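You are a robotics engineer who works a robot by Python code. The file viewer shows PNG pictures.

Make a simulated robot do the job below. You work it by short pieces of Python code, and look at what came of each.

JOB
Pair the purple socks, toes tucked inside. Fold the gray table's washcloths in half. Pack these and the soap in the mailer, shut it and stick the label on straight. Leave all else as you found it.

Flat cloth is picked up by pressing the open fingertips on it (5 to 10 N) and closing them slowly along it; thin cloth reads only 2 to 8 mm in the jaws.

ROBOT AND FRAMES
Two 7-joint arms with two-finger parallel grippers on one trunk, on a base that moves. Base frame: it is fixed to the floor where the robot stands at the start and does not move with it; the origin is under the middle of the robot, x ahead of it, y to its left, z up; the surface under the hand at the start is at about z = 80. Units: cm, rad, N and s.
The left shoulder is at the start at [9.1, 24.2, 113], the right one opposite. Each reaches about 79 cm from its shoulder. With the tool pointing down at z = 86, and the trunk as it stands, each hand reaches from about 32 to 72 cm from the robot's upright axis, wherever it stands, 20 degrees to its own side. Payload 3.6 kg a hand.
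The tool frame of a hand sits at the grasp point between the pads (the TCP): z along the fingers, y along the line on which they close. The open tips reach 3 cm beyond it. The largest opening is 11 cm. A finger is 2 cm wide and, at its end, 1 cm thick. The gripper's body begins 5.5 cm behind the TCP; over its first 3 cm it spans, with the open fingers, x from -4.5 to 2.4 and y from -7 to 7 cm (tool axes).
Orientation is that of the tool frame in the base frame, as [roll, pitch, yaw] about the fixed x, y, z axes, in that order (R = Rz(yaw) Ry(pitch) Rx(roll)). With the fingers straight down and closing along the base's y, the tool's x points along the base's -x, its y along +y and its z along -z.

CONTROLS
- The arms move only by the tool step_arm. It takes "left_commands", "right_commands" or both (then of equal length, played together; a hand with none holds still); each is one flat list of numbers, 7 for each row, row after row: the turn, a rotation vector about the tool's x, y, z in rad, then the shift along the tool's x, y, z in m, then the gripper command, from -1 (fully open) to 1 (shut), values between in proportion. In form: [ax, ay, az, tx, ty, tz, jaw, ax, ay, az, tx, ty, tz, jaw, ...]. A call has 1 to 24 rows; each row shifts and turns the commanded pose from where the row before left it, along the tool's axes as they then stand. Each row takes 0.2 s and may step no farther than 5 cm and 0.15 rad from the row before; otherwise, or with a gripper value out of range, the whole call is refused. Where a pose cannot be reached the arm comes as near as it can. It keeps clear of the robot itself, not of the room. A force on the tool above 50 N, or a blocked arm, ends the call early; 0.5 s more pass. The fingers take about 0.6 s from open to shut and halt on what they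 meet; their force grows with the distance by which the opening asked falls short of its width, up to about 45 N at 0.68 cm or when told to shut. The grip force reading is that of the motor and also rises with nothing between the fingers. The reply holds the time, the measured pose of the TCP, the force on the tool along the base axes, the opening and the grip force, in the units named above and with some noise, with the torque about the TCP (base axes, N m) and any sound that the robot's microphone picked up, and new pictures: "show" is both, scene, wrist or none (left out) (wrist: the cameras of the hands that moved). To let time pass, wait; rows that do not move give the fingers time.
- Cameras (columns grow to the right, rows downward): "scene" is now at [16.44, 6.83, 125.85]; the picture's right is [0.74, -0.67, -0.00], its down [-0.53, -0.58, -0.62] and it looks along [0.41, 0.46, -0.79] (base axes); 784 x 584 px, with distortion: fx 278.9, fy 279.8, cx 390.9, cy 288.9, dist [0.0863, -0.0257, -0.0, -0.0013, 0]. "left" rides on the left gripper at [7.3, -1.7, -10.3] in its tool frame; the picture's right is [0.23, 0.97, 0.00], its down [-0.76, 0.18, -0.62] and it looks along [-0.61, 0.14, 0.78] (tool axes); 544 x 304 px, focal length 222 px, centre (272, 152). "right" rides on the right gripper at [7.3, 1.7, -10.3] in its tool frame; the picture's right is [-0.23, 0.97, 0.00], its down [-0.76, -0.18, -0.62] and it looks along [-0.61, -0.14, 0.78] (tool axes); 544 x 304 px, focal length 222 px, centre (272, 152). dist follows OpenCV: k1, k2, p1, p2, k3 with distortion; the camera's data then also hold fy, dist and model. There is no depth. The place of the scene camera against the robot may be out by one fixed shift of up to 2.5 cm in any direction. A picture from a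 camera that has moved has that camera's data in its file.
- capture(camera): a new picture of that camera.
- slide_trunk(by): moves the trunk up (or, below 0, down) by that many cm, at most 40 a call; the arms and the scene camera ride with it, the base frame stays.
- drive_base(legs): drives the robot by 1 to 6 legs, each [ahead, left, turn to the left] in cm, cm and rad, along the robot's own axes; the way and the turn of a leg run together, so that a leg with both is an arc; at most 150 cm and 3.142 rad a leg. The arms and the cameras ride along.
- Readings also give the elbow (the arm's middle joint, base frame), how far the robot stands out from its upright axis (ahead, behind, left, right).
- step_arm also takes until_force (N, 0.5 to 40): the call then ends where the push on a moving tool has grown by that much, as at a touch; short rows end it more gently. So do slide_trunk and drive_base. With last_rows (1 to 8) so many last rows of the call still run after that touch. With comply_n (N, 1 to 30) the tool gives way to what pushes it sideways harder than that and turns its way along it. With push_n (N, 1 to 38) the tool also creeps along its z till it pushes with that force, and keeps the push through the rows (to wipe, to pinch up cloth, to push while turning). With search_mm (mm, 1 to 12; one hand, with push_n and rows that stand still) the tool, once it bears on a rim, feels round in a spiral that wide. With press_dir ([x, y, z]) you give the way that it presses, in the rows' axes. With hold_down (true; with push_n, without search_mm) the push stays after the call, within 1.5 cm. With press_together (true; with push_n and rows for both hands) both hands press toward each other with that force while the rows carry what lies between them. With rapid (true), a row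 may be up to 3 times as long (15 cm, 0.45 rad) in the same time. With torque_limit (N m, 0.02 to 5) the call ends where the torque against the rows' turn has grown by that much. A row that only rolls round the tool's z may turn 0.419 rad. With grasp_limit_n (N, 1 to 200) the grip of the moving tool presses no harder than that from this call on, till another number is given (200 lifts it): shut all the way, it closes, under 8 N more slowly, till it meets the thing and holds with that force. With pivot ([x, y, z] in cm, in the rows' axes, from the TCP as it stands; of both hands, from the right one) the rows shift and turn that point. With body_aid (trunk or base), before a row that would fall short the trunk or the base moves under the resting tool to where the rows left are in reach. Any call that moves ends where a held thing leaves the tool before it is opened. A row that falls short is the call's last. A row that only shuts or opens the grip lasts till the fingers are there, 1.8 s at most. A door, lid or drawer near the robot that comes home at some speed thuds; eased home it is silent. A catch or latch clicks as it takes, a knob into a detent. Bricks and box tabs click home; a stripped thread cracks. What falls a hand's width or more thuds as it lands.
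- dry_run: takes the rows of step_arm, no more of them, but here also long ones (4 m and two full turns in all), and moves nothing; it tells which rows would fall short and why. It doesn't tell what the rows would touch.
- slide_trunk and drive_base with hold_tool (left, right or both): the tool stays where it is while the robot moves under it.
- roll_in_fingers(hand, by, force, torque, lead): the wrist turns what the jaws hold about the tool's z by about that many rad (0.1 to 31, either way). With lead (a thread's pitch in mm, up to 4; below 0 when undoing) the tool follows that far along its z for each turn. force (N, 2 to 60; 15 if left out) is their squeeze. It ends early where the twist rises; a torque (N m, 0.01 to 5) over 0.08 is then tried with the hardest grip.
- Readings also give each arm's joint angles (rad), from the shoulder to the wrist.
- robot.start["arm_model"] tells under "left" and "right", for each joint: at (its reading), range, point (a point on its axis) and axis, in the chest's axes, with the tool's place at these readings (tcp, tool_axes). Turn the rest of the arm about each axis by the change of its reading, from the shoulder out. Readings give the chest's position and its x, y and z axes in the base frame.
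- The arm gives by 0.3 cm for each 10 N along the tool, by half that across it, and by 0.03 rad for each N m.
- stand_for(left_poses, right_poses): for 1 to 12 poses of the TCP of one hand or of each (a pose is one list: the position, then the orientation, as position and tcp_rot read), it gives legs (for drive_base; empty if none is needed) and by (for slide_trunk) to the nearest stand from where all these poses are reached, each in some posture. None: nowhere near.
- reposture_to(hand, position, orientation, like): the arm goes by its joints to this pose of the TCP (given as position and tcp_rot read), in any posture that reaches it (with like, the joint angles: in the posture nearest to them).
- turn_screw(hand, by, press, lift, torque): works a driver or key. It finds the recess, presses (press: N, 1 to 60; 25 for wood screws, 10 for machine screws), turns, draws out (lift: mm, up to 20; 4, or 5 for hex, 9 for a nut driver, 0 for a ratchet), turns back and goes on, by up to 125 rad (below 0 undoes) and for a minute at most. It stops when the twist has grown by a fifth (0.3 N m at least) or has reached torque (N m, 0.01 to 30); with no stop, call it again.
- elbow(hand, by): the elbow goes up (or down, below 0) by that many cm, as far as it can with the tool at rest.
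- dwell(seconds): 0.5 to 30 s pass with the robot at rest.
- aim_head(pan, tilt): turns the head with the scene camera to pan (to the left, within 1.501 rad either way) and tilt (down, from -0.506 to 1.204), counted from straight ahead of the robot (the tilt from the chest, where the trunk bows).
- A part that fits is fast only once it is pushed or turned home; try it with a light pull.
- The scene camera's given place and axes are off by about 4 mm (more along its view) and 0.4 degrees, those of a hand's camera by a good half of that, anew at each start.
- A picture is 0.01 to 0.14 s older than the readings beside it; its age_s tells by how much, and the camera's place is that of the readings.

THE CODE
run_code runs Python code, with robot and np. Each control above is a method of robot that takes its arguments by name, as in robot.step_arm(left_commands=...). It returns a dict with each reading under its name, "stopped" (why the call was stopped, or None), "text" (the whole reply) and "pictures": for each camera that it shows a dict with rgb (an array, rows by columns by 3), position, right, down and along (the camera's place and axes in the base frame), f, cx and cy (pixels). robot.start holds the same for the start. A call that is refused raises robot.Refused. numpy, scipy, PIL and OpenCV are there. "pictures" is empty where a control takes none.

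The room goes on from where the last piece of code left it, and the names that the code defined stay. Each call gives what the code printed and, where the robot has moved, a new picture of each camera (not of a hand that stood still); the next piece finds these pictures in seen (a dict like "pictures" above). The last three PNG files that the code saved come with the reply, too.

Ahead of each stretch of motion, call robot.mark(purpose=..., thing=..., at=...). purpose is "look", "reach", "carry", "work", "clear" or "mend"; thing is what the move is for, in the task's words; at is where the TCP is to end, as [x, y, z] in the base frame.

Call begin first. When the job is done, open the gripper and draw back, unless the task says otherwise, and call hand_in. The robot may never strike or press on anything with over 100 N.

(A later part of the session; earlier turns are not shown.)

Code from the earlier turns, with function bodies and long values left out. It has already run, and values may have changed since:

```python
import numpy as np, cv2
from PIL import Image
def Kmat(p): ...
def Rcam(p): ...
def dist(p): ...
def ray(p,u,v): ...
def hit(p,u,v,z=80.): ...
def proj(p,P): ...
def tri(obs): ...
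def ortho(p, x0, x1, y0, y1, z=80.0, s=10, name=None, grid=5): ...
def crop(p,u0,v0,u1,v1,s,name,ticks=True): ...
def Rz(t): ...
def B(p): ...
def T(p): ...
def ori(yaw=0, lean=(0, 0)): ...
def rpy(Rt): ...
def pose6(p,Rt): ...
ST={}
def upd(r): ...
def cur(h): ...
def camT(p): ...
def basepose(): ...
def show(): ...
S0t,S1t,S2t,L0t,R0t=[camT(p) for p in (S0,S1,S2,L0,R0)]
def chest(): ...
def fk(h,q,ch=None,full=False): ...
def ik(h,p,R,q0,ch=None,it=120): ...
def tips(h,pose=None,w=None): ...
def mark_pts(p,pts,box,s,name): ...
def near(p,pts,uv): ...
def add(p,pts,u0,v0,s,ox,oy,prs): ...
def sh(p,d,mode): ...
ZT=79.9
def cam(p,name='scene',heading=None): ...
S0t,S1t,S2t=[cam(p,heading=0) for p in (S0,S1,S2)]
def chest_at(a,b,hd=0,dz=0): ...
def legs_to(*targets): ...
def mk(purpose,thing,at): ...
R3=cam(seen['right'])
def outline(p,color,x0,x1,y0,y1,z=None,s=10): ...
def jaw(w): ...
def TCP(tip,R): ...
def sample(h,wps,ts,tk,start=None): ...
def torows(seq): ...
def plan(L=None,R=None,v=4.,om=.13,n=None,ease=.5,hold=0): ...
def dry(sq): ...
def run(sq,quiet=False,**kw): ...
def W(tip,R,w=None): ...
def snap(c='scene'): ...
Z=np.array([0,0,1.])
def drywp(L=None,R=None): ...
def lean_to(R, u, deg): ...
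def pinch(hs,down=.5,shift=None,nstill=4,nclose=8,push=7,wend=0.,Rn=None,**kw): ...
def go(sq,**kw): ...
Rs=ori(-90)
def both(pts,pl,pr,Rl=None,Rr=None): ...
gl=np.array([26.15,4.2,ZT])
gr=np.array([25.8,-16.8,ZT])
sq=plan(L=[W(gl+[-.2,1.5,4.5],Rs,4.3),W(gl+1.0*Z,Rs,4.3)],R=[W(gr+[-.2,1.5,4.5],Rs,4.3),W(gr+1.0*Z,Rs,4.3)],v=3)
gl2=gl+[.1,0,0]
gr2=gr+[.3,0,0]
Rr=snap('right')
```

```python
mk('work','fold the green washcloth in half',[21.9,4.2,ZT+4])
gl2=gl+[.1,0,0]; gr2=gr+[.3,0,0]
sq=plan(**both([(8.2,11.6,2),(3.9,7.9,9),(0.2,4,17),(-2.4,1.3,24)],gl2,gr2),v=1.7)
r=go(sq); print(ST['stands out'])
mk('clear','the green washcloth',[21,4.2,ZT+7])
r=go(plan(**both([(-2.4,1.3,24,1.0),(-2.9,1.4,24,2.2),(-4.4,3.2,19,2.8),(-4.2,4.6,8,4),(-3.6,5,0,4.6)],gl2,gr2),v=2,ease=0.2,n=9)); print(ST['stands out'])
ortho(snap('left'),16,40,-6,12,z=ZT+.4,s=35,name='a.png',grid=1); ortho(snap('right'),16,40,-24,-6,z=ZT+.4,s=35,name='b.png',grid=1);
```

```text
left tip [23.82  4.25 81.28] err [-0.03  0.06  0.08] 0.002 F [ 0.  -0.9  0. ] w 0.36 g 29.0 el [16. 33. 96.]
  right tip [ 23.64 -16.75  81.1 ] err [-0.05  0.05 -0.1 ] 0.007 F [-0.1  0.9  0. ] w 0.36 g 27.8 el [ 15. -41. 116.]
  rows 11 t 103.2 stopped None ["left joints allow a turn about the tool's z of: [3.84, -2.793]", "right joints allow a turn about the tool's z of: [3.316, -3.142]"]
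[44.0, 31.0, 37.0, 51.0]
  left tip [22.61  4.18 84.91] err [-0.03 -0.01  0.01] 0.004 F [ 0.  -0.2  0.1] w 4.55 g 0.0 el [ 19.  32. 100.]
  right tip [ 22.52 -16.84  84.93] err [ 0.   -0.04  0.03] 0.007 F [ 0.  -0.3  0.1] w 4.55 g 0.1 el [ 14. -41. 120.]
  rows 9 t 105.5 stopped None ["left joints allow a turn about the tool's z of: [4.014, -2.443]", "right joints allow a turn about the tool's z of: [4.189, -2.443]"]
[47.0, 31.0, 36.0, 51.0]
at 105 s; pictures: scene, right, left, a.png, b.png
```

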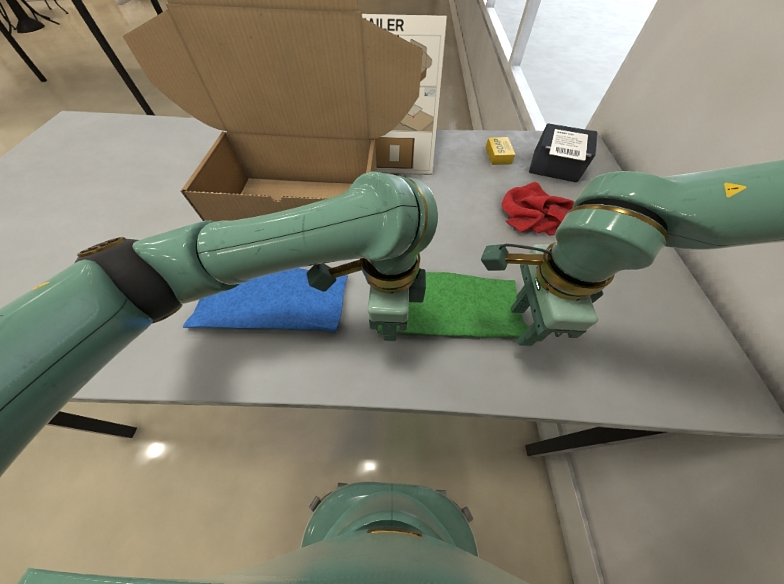

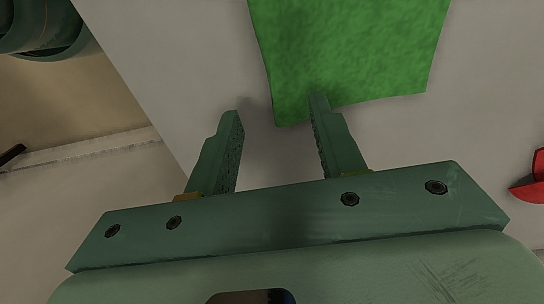

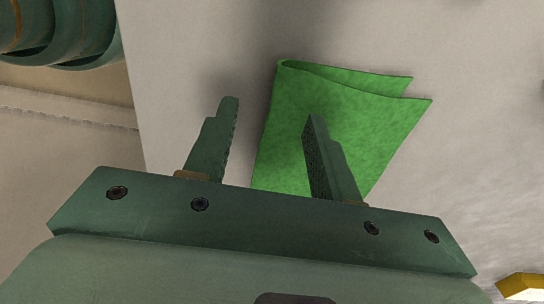

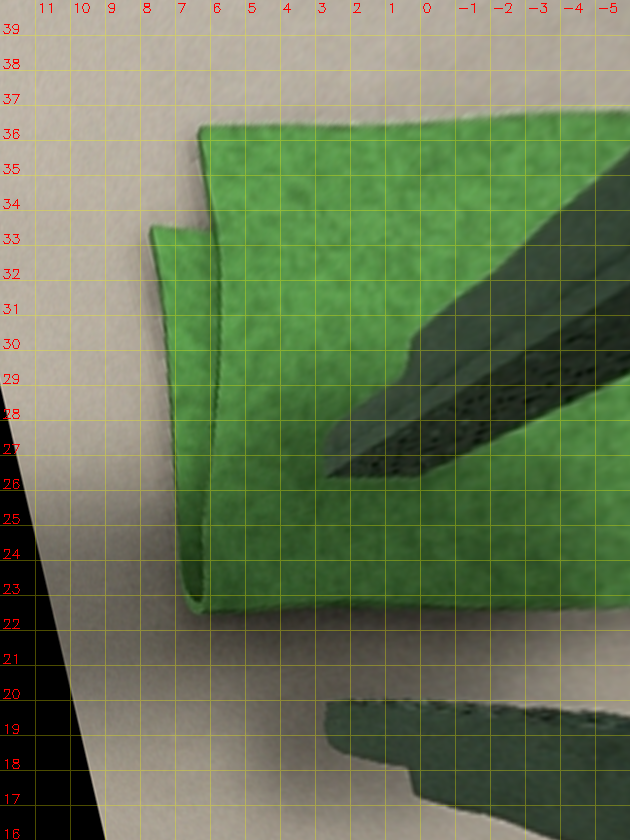

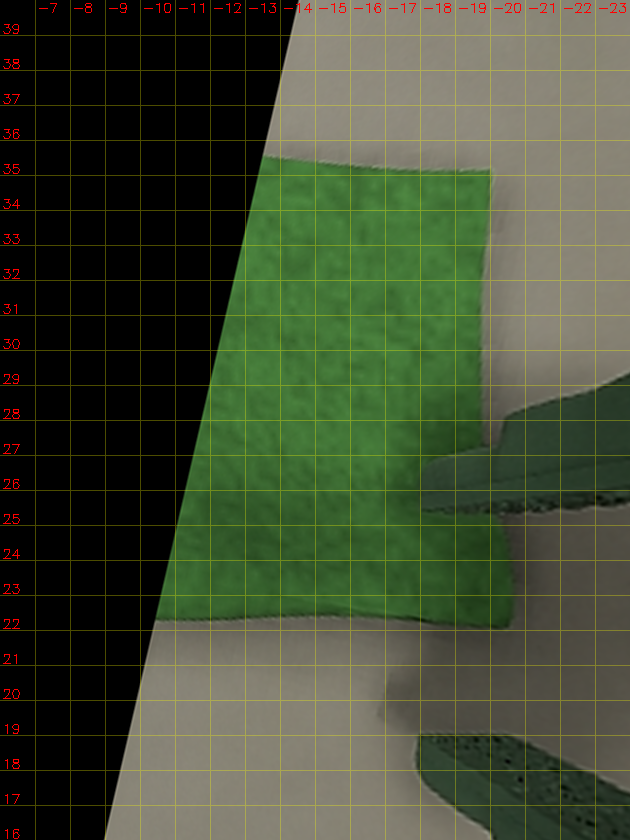

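```python
for n,o in[('corner top',[(Rr,415,132),(S0t,695,409)]),('fold tip',[(Rr,474,88),(S0t,655,363),(R0t,245,140)]),('nose',[(Rr,417,126),(S0t,688,405),(R0t,205,128)]),('c1',[(Rr,422,62),(S0t,618,382.5),(R0t,245.5,99.5)]),('c2',[(Rr,384,92),(S0t,638,413.5),(R0t,215.5,85)]),('c3',[(Rr,382,116),(S0t,667,428),(R0t,197,97.5)]),('c4',[(Rr,378,130),(S0t,686,440),(R0t,184.5,103.5)]),('c5',[(Rr,374,161),(S0t,740,468.5),(R0t,155,118.5)]),('arch',[(Rr,441,130),(S0t,698,389)]),('back',[(Rr,522,108),(S0t,690,344),(R0t,246,176)])]:
    X,e_=tri(o); print(n,X.round(1),np.round(e_,2))
def contrast(im,ch):
    g=im[...,ch].astype(float); return ((cv2.GaussianBlur(g,(0,0),.8)-cv2.GaussianBlur(g,(0,0),3))/cv2.GaussianBlur(g,(0,0),3))
s=S0t['rgb']
print('S0 green',contrast(s,1)[400:440,430:490].std(),'blue',contrast(s,2)[310:350,270:330].std(),'red',contrast(s,0)[425:450,730:750].std(),contrast(s,0)[348:362,678:692].std())
Image.fromarray(np.hstack([cv2.resize(s[395:475,690:770],None,fx=7,fy=7,interpolation=cv2.INTER_CUBIC)[...,0],cv2.resize(s[450:530,510:590],None,fx=7,fy=7,interpolation=cv2.INTER_CUBIC)[...,1]])).save('a.png')
P=snap(); crop(P,110,0,460,250,4,'b.png')
```

```text
corner top [ 51.9 -29.4  82.2] [0.06 0.06]
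fold tip [ 56.9 -24.2  82.7] [0.2  0.21 0.14]
nose [ 52.2 -28.6  82.1] [0.08 0.06 0.14]
c1 [ 52.1 -20.9  80.3] [0.2  0.13 0.08]
c2 [ 47.9 -23.2  81.2] [0.22 0.13 0.19]
c3 [ 48.1 -27.   80.6] [0.2  0.12 0.15]
c4 [ 48.  -29.6  80. ] [0.17 0.09 0.11]
c5 [ 47.6 -35.6  80.1] [0.27 0.13 0.16]
arch [ 54.3 -28.7  83.7] [0.08 0.08]
back [ 64.1 -29.   82. ] [0.22 0.34 0.14]
S0 green 0.02242642795459009 blue 0.01640436846496366 red 0.023356994764815713 0.028022533129295053
at 105 s; pictures: a.png, b.png
```

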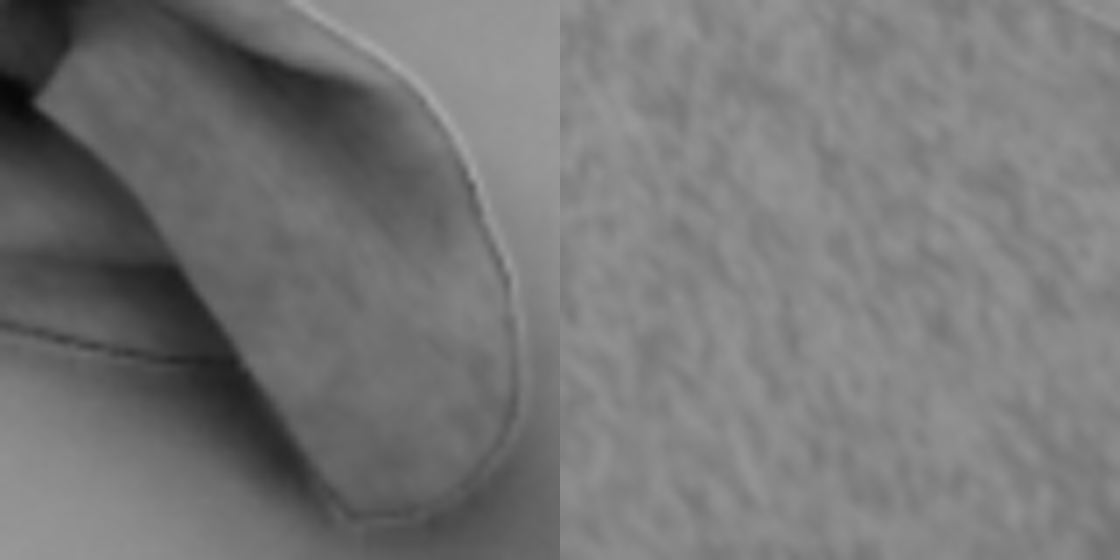

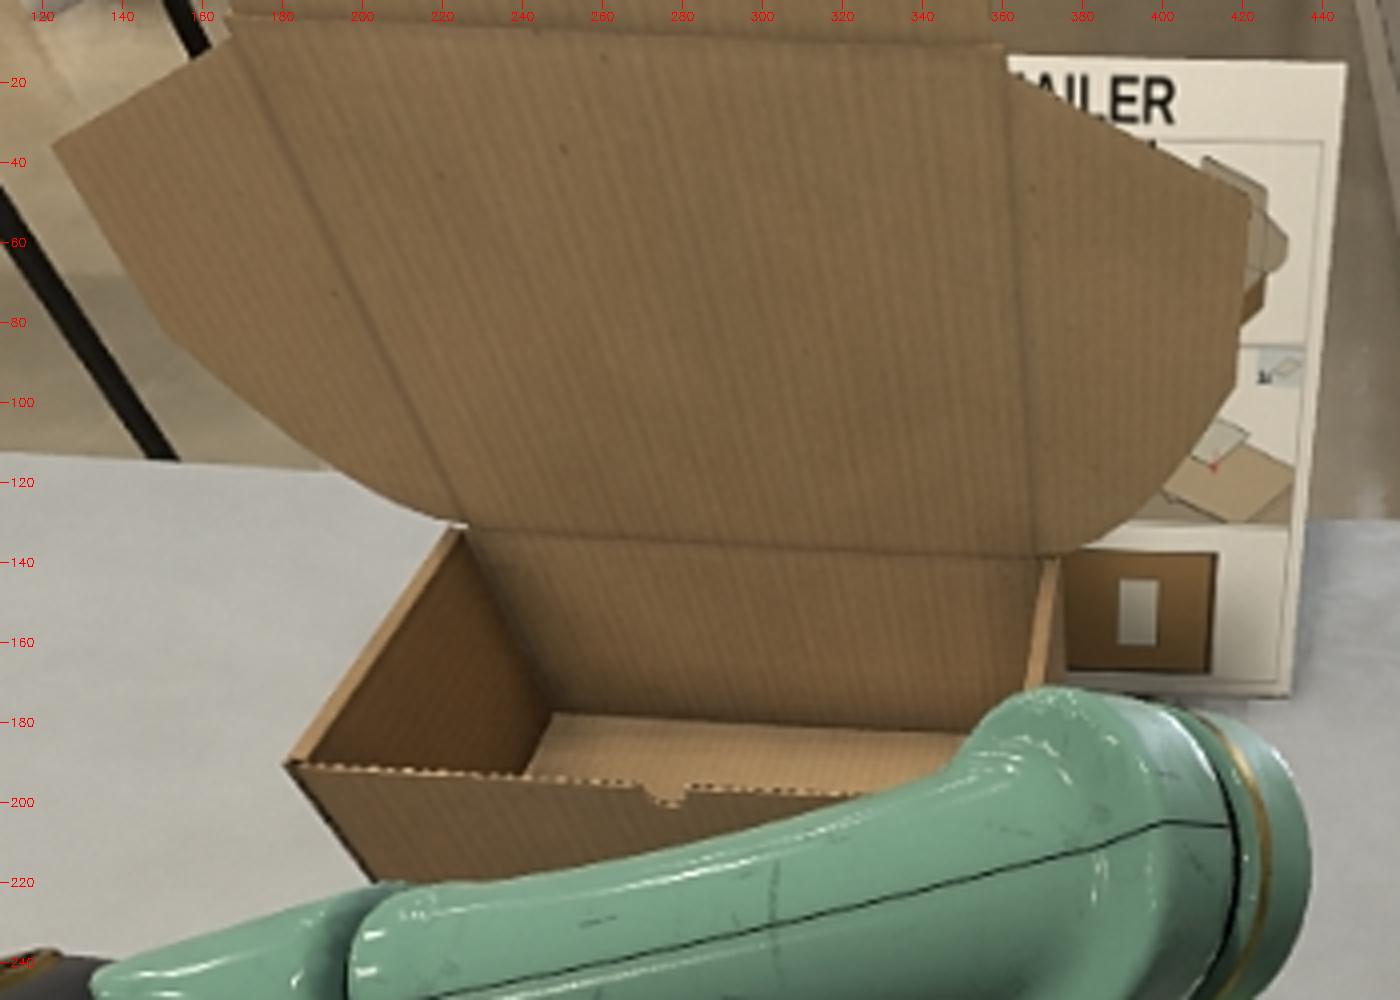

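```python
G=snap('right')
red=ortho(Rr,45,66,-38,-17,z=82,s=30,grid=0)[...,0].astype(float)
grn=ortho(G,22,43,-21,0,z=80.3,s=30,grid=0)[...,1].astype(float)
red0=ortho(R0t,45,66,-38,-17,z=82,s=30,grid=0)[...,0].astype(float)
blu=ortho(R3,20,41,20,41,z=80,s=30,grid=0)[...,2].astype(float)
def hp(g,s0=2):
    return (cv2.GaussianBlur(g,(0,0),s0)-cv2.GaussianBlur(g,(0,0),14))/(cv2.GaussianBlur(g,(0,0),14)+1)
f=lambda g,s0=2:np.clip(128+hp(g,s0)*900,0,255).astype(np.uint8)
Image.fromarray(np.vstack([np.hstack([f(red),f(grn,3)]),np.hstack([f(red0),f(blu)])])).save('a.png')
print(Rr['position'],G['position'],R0t['position'],R3['position'])
```

```text
[ 37.56515698  -9.40178607 106.5       ] [24.15715902 -9.50469717 98.16      ] [ 41.69615458  -9.8721676  111.49      ] [ 32.69195616  69.03841034 111.5       ]
at 105 s; pictures: a.png
```

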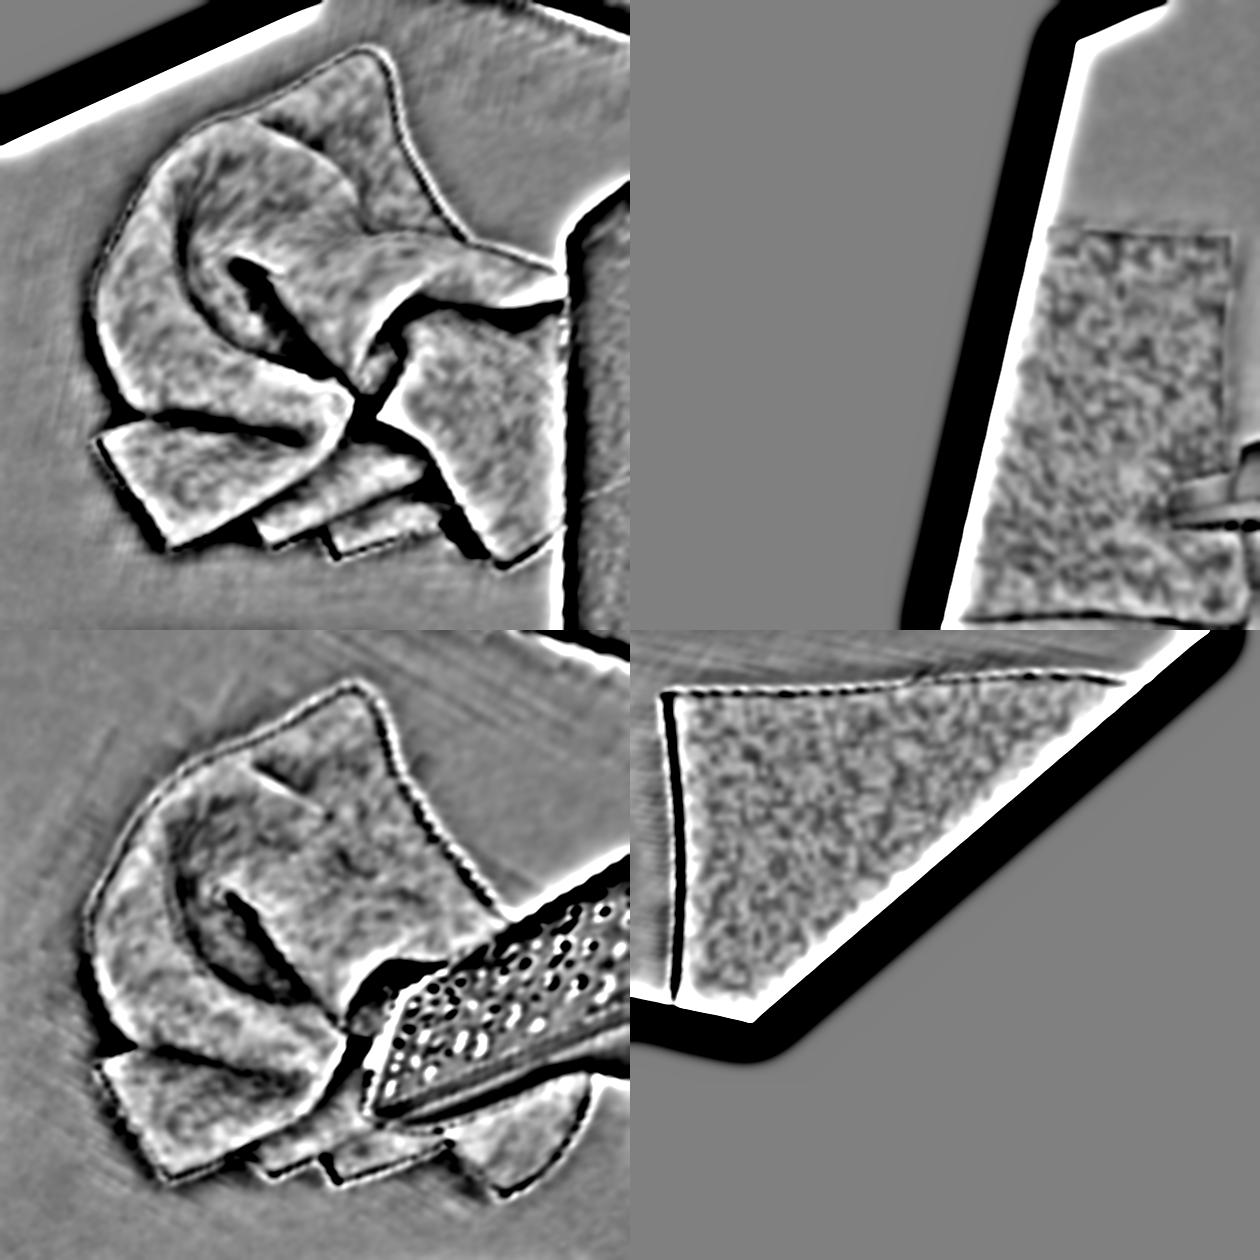

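```python
mk('reach','the red washcloth',[49,-21,92])
r=upd(robot.drive_base(legs=legs_to((-8.5,2,0)))); show()
sq=plan(R=[W([42,-19,ZT+9],ori(-70),4),W([50,-22,ZT+9],ori(-45),4)],v=3.5)
r=go(sq); print(ST['stands out'])
Rr2=snap('right'); crop(Rr2,120,0,440,200,4,'a.png')
P4=snap(); crop(P4,470,150,650,300,6,'b.png')
```

```text
left p [32.43  4.38 87.94] z [-0. -0. -1.] y [ 1.    0.01 -0.  ] F [ 0.1 -0.1 -0.1] w 4.55 g 0.0 q [ 1.3   0.27 -1.27  1.92  2.07 -2.37  0.84] el [ 28.  32. 100.]
right p [ 32.45 -16.63  87.93] z [ 0.01 -0.   -1.  ] y [1.   0.01 0.01] F [ 0.3 -0.3 -0.2] w 4.55 g 0.1 q [ 2.12  0.74 -2.2   2.19 -1.95  1.3  -0.57] el [ 24. -41. 120.]
base [-8.700e+00  2.339e+00 -3.000e-03] chest [ -1.4   2.2 113.4] clock 107.6 stopped None
  right tip [ 50.   -21.91  88.91] err [0.01 0.08 0.01] 0.009 F [0.1 0.2 0.1] w 3.95 g 0.0 el [ 27. -37. 120.]
  rows 7 t 109.3 stopped None ["right joints allow a turn about the tool's z of: [5.061, -0.873]"]
[64.0, 31.0, 36.0, 47.0]
at 109 s; pictures: scene, right, left, a.png, b.png
```

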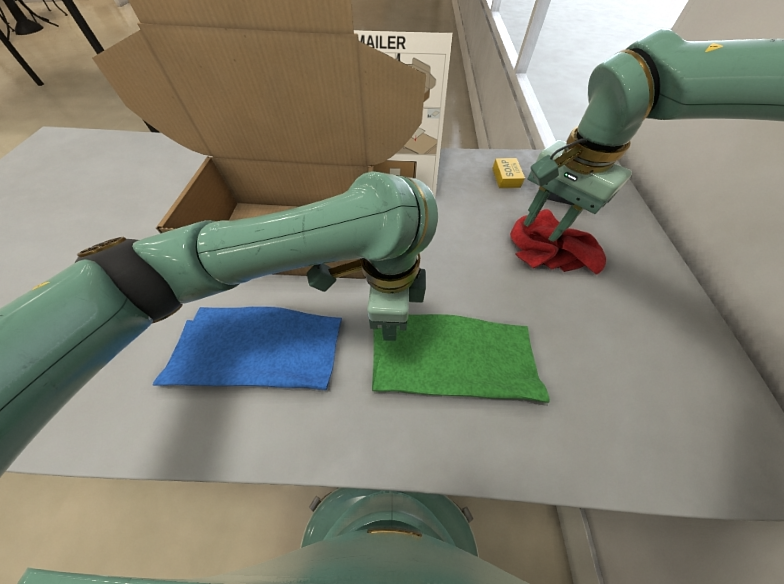

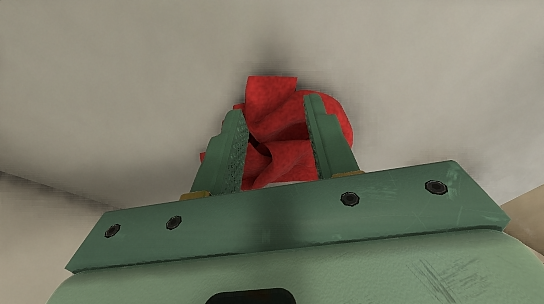

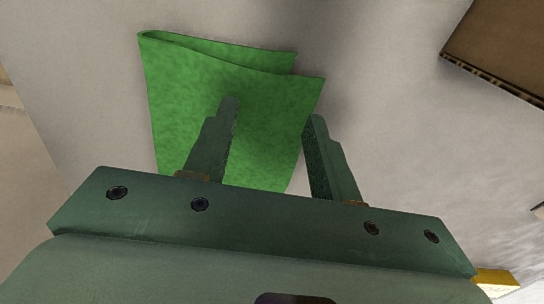

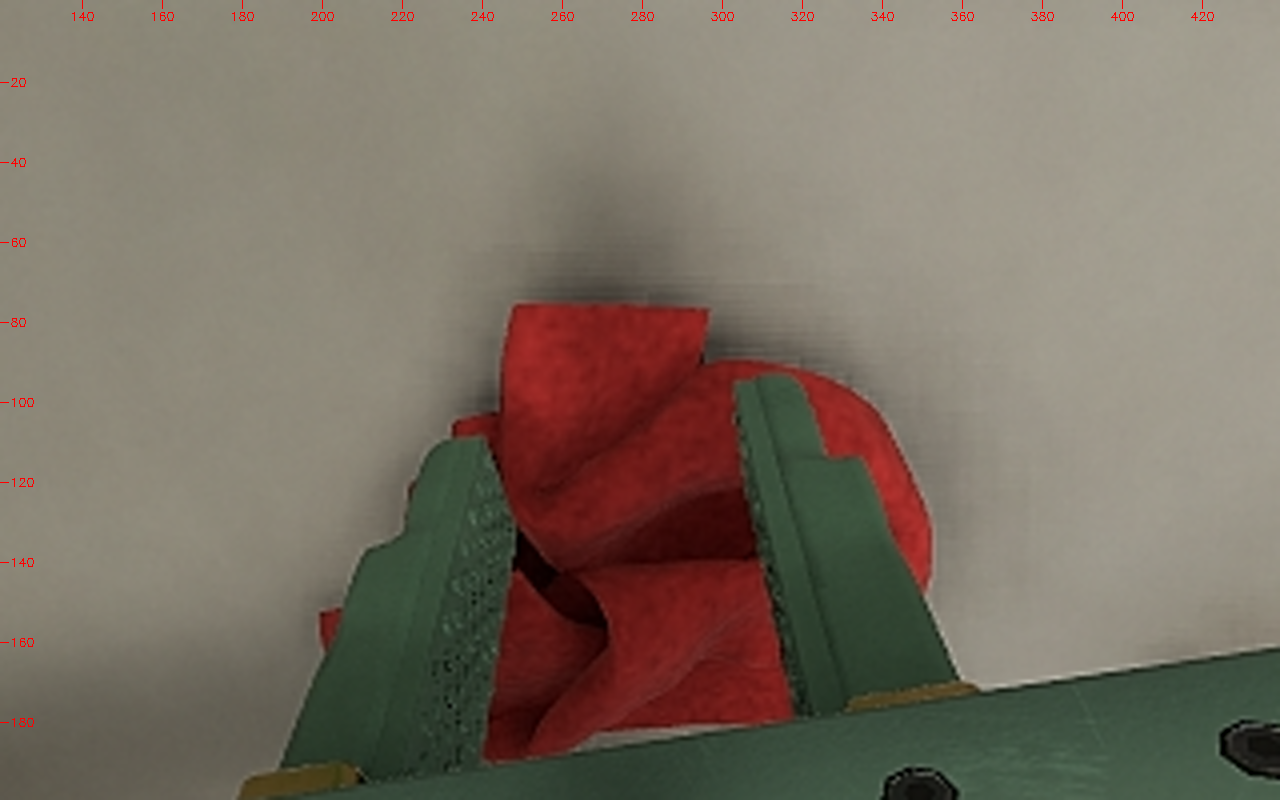

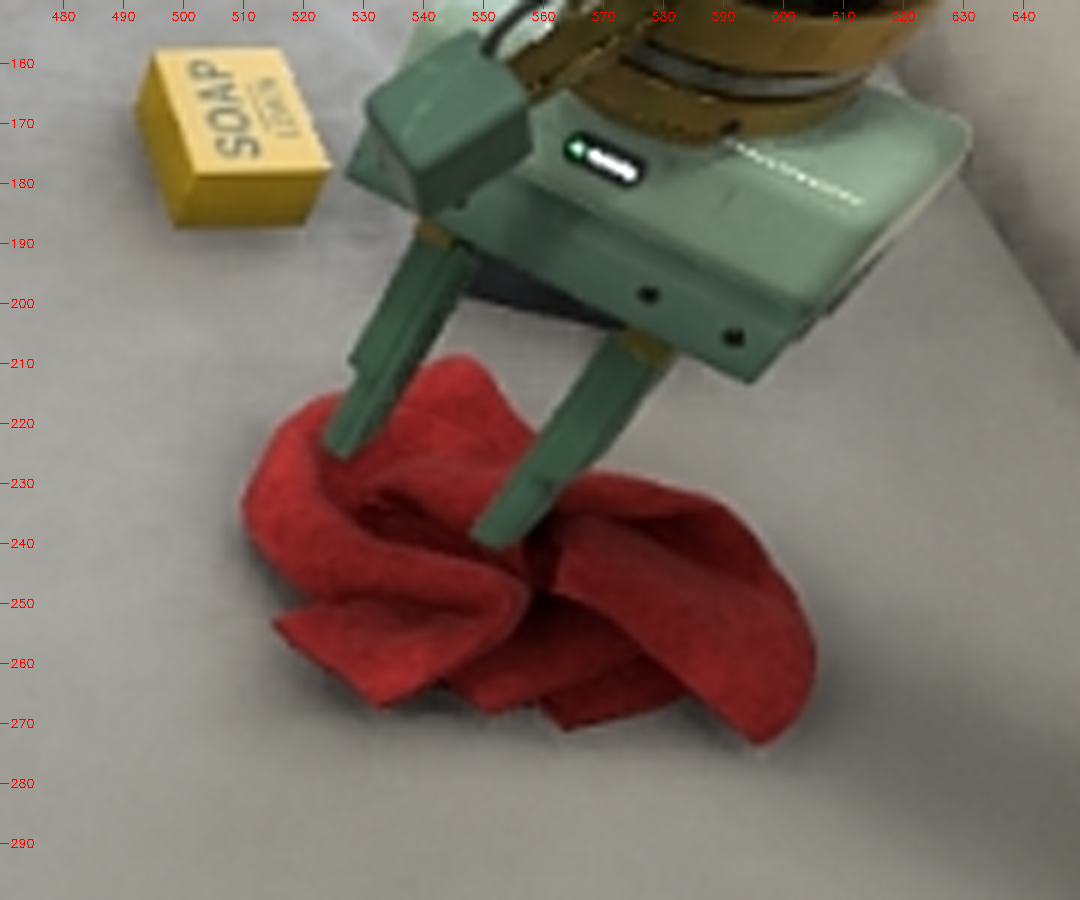

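```python
c1,e1=tri([(Rr2,296.5,77),(Rr,422,62),(P4,515,253),(R0t,245.5,99.5)]); c2,e2=tri([(Rr2,247.5,75.5),(Rr,384,92),(P4,533,267),(R0t,215.5,85)])
print(c1.round(2),np.round(e1,2),c2.round(2),np.round(e2,2), hit(Rr2,296.5,77,c1[2]),hit(Rr2,247.5,75.5,c2[2]))
u=(c2-c1)*[1,1,0]; u/=np.linalg.norm(u); m=np.array([-u[1],u[0],0]); print(u,m)
yw=np.degrees(np.arctan2(u[0],-u[1])); Rp=ori(yw); print(yw,Rp[:,1])
pc=c1+1.45*u+.15*m; pc[2]=ZT
mk('reach','the red washcloth',pc+3.3*Z)
r=go(plan(R=[W(pc+3.6*Z,Rp,3.8)],v=2.5))
r=go(plan(R=[W(pc+.35*Z,Rp,3.8)],v=.45,ease=0),until_force=2)
crop(snap('right'),120,0,440,200,4,'a.png'); crop(snap(),470,150,650,300,6,'b.png')
```

```text
[ 52.29 -21.02  79.97] [0.03 0.22 0.13 0.14] [ 47.98 -23.28  80.82] [0.05 0.27 0.11 0.18] [ 52.31448435 -21.04192489  79.97256787] [ 48.00036512 -23.23342104  80.81811263]
[-0.88540402 -0.46482224  0.        ] [ 0.46482224 -0.88540402  0.        ]
-62.30128165018655 [0.88540402 0.46482224 0.        ]
  right tip [ 51.09 -21.93  83.44] err [-0.   -0.09 -0.06] 0.008 F [ 0.3 -0.2  0. ] w 3.95 g 0.1 el [ 28. -36. 117.]
  rows 3 t 110.4 stopped None ["right joints allow a turn about the tool's z of: [4.712, -1.222]"]
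  right tip [ 51.09 -21.82  80.31] err [ 0.01 -0.01  0.06] 0.004 F [ 0.3 -0.2  0. ] w 3.67 g 0.0 el [ 29. -35. 115.]
  rows 8 t 112.7 stopped None ["right joints allow a turn about the tool's z of: [4.712, -1.222]"]
at 113 s; pictures: scene, right, a.png, b.png
```

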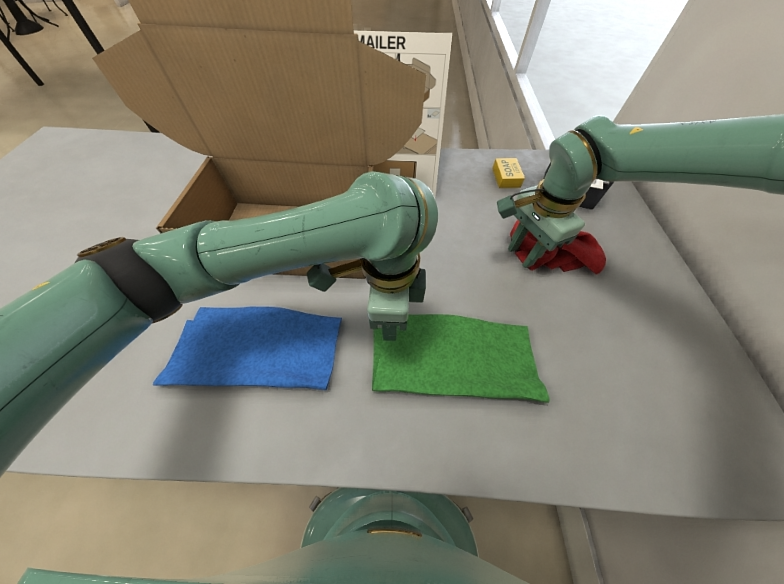

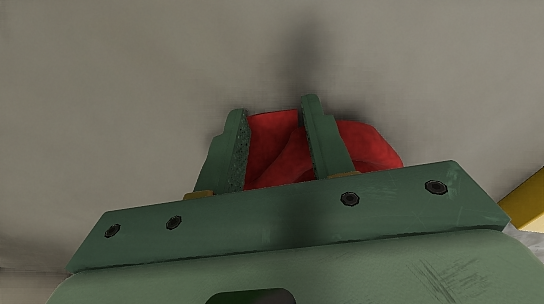

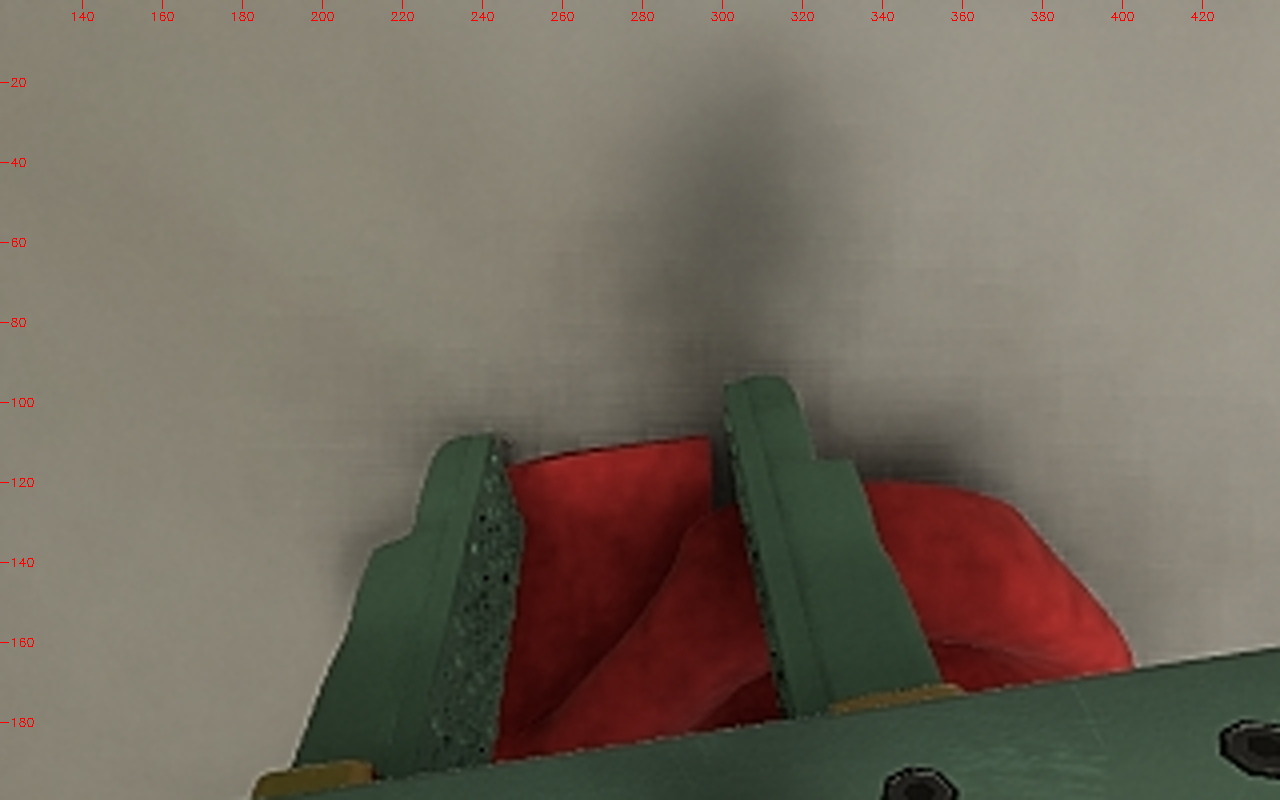

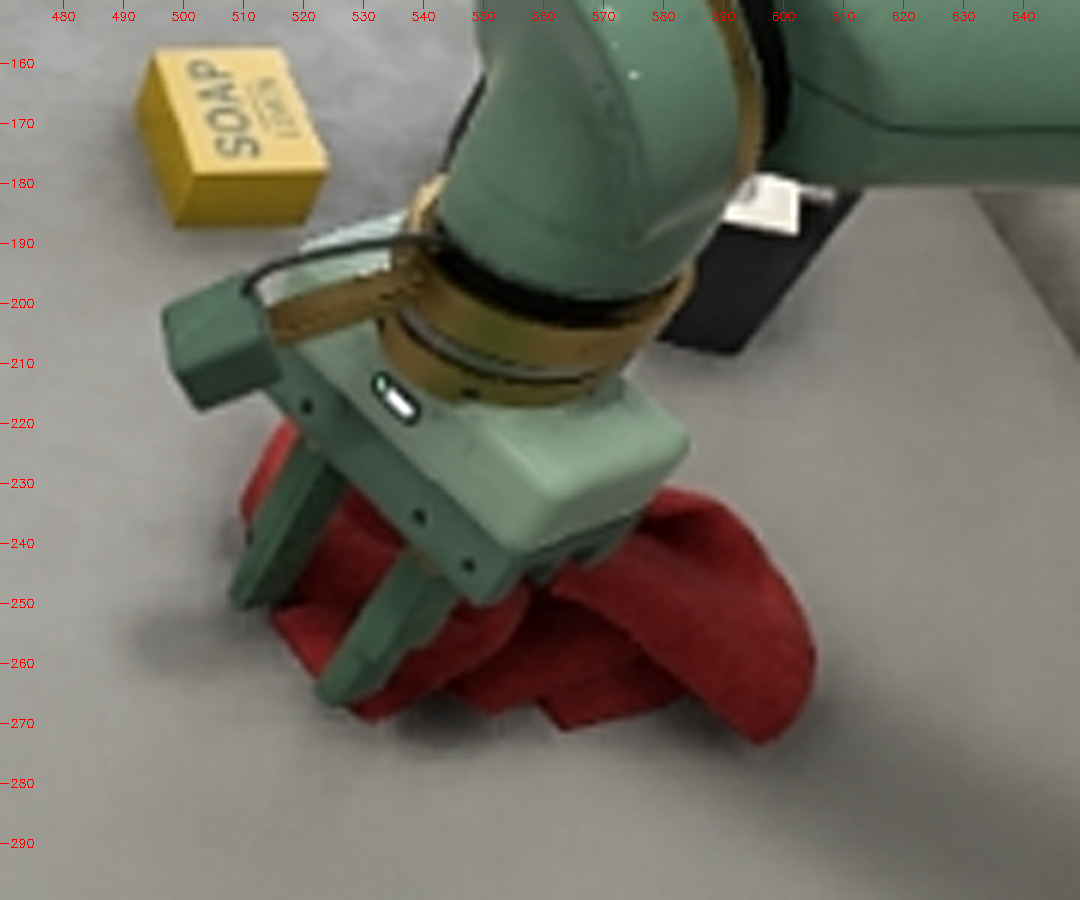

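```python
mk('reach','the red washcloth',pc+3*Z)
r=pinch(['right'],down=.2,nclose=10,push=7.5,nstill=3)
crop(snap('right'),120,0,440,200,4,'a.png')
if ST['right_gripper_width']>.12:
    mk('work','spread the red washcloth',[47,-17,ZT+17])
    r=go(plan(R=[W(pc+[-.3,.5,4],Rp),W([48,-17.5,ZT+14],Rp)],v=2))
    crop(snap(),420,100,650,320,5,'b.png')
```

```text
right tip [ 51.13 -21.79  79.95] err [ 0.01  0.04 -0.16] 0.007 F [ 0.4 -0.7  7.3] w 0.26 g 45.1 el [ 29. -35. 115.]
  rows 16 t 116.2 stopped None ["right joints allow a turn about the tool's z of: [4.712, -1.222]"]
  right tip [ 48.02 -17.45  93.56] err [ 0.03  0.05 -0.34] 0.005 F [ 0.3  0.  -0.2] w 0.26 g 44.8 el [ 27. -36. 123.]
  rows 8 t 118.2 stopped None ["right joints allow a turn about the tool's z of: [4.712, -1.222]"]
at 118 s; pictures: scene, right, a.png, b.png
```

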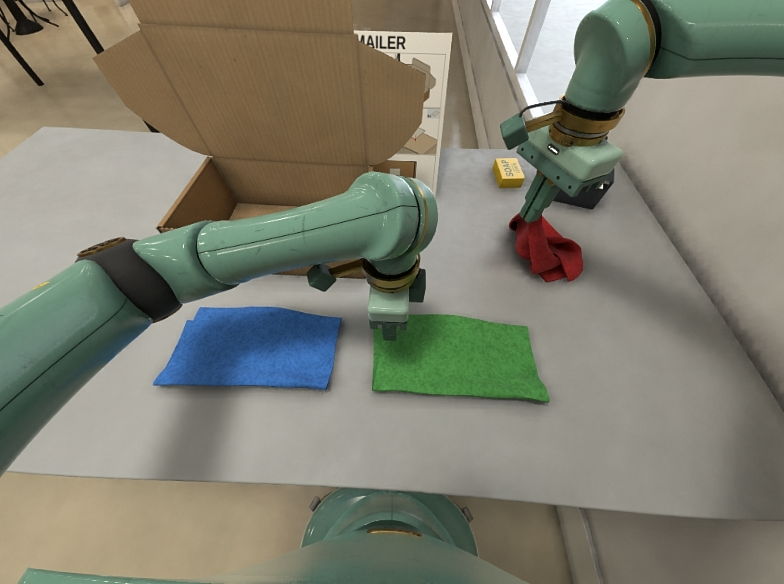

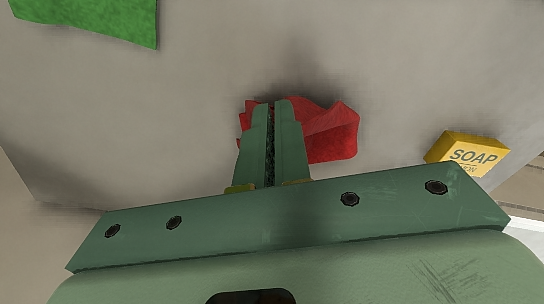

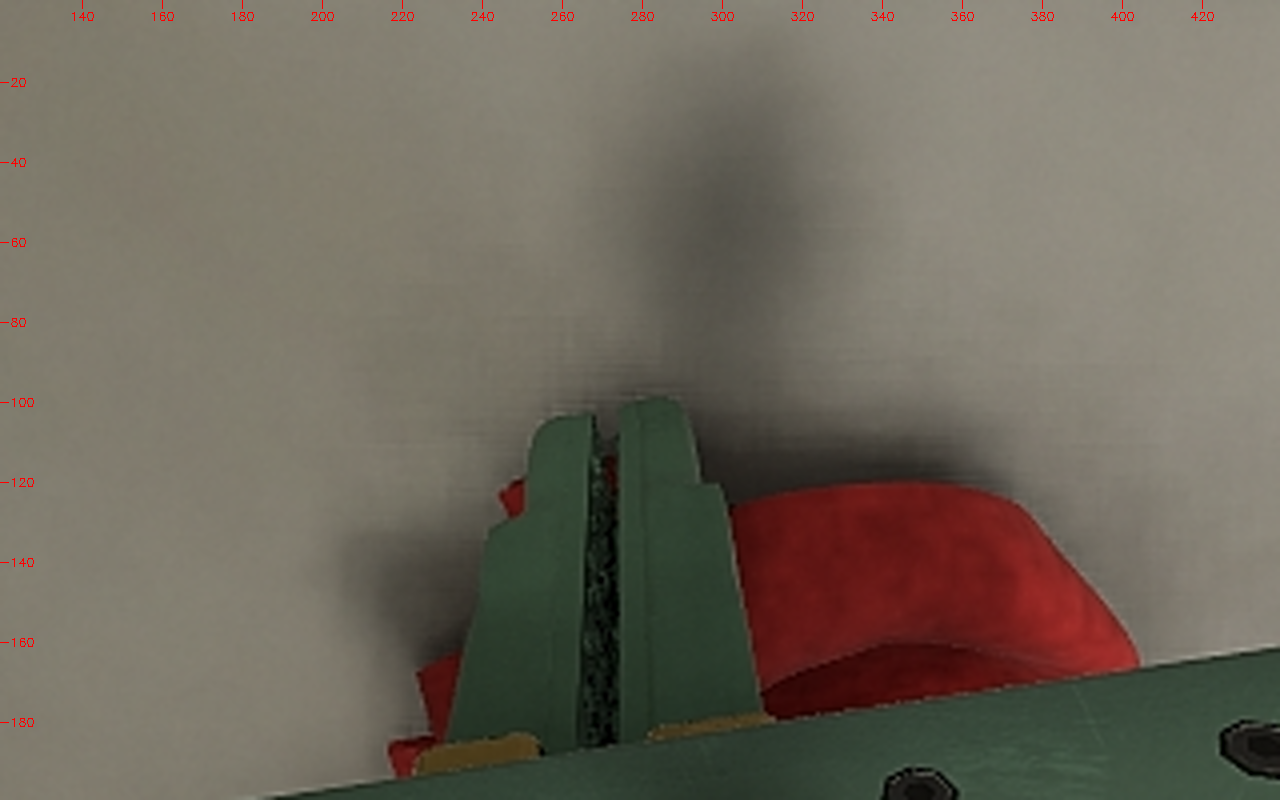

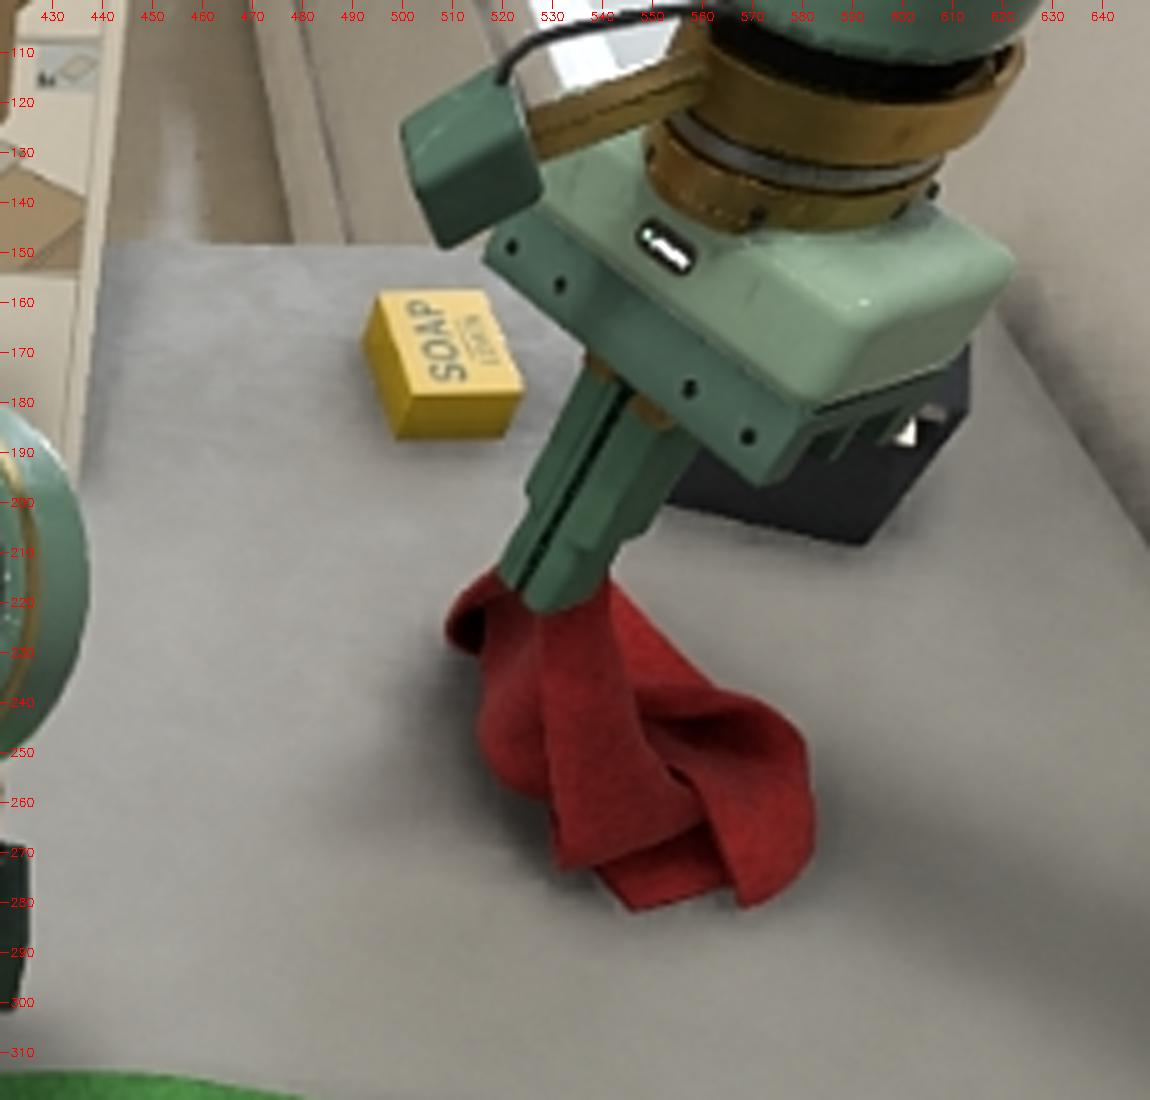

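```python
Rh=lean_to(Rp,[.5,.85,0],35)
mk('work','spread the red washcloth',[44,-15,ZT+41])
sq=plan(R=[W([46,-16,ZT+27],lean_to(Rp,[.5,.85,0],15)),W([45,-14,ZT+39],Rh)],v=2.5)
r=go(sq); print(ST['stands out'])
robot.dwell(seconds=.6)
P5=snap(); crop(P5,420,0,680,330,4,'a.png'); L5=snap('left'); R5=snap('right')
```

```text
right tip [ 45.05 -14.11 118.92] err [ 0.07 -0.11  0.02] 0.006 F [ 0.   0.  -0.8] w 0.26 g 44.7 el [ 18. -43. 128.]
  rows 11 t 120.9 stopped None ["right joints allow a turn about the tool's z of: [4.887, -1.222]"]
[57.0, 31.0, 36.0, 53.0]
at 122 s; pictures: scene, right, a.png
```

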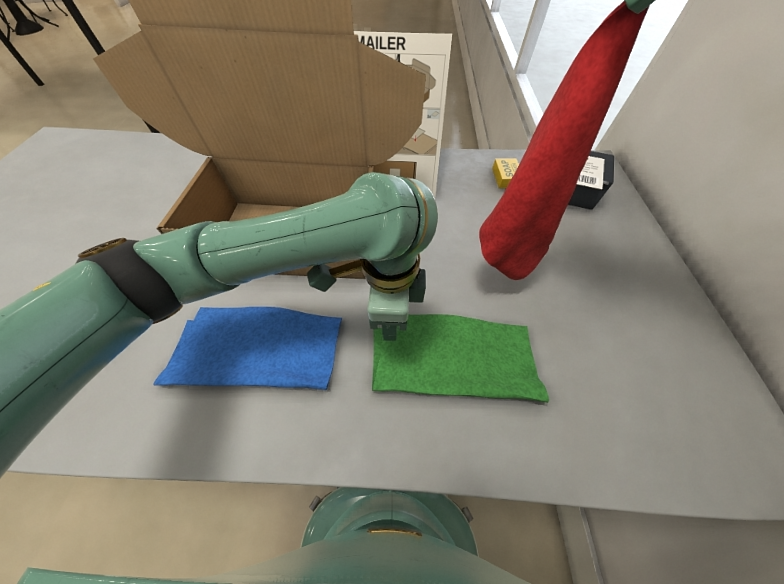

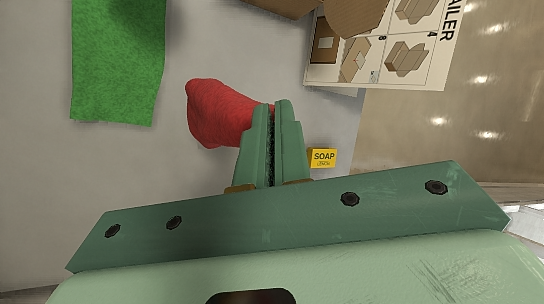

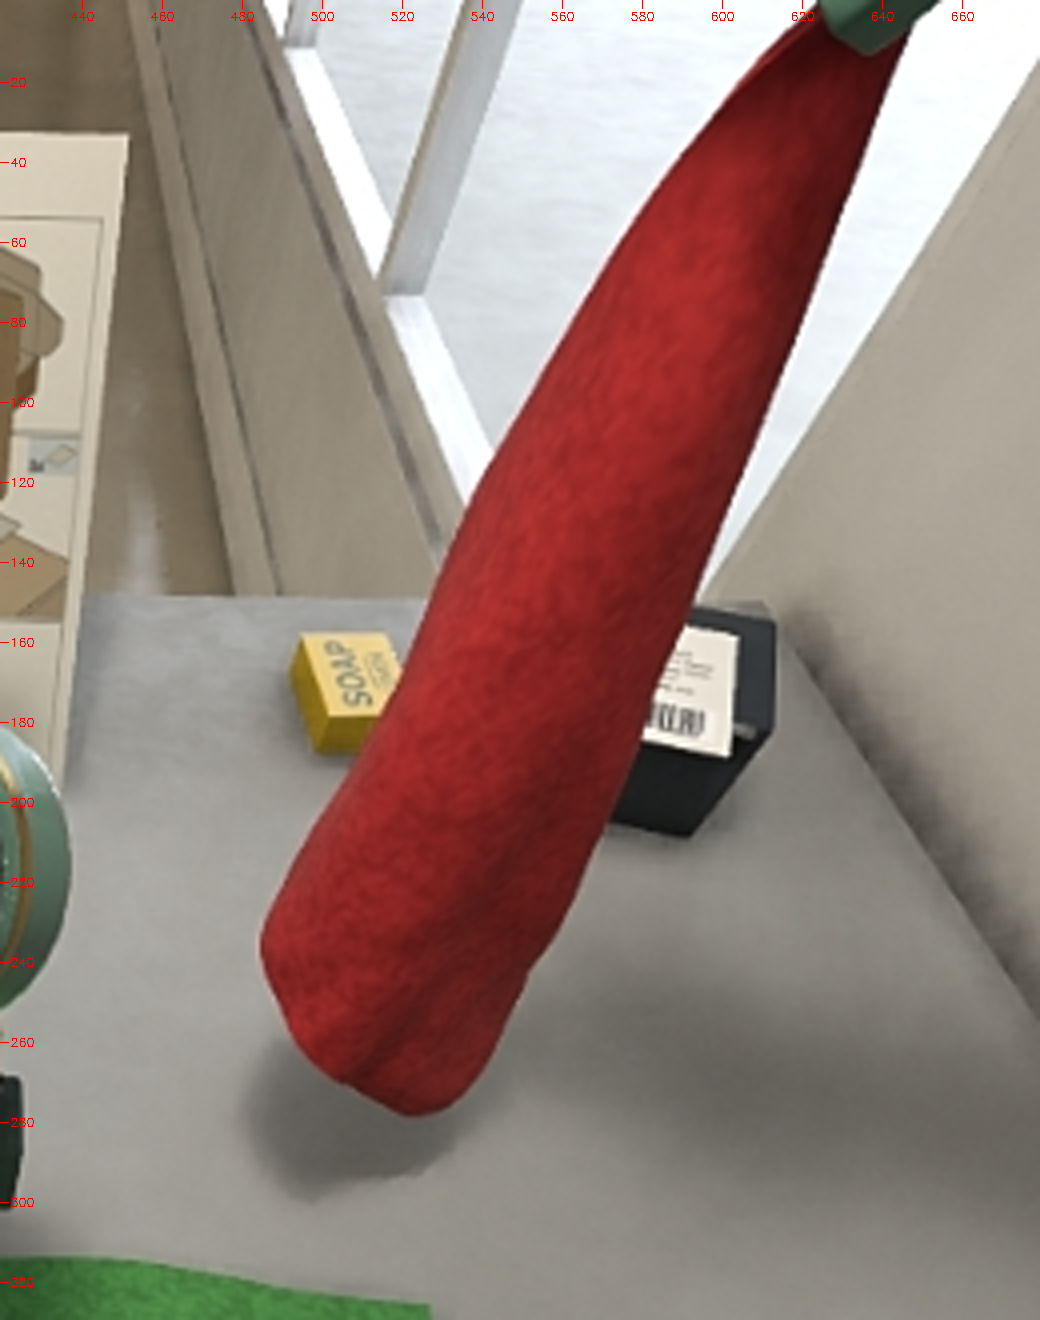

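```python
def hit_ax(p,u,v,ax,val):
    d=ray(p,u,v); o=np.array(p['position']); return o+d*(val-o[ax])/d[ax]
for uv in[(523,277),(485,236),(506,269),(545,250),(636,12)]:
    print(uv,[hit_ax(P5,*uv,0,a).round(1).tolist() for a in(41,44,47)])
crop(R5,160,40,340,190,6,'a.png'); crop(L5,0,0,544,304,2,'b.png')
P6=snap(); print(np.abs(P6['rgb'].astype(int)-P5['rgb'])[0:300,470:660].mean())
print(tri([(P5,485,236),(R5,190,82)]),tri([(P5,523,277),(R5,203,147)]))
crop(R5,290,0,480,110,6,'c.png')
```

```text
(523, 277) [[41.0, -17.9, 86.4], [44.0, -20.0, 82.5], [47.0, -22.1, 78.5]]
(485, 236) [[41.0, -8.9, 95.9], [44.0, -10.1, 92.9], [47.0, -11.3, 89.9]]
(506, 269) [[41.0, -14.4, 88.4], [44.0, -16.2, 84.7], [47.0, -17.9, 80.9]]
(545, 250) [[41.0, -18.4, 93.3], [44.0, -20.6, 90.1], [47.0, -22.8, 86.8]]
(636, 12) [[41.0, -13.2, 118.9], [44.0, -14.9, 118.2], [47.0, -16.5, 117.5]]
4.635175438596491
(array([41.46930535, -9.90507876, 94.94462543]), [0.7848765756705678, 0.7848765756705687]) (array([ 46.48777921, -22.65114286,  78.77491243]), [0.7321637126443218, 0.7321637126443328])
at 124 s; pictures: a.png, b.png, c.png
```

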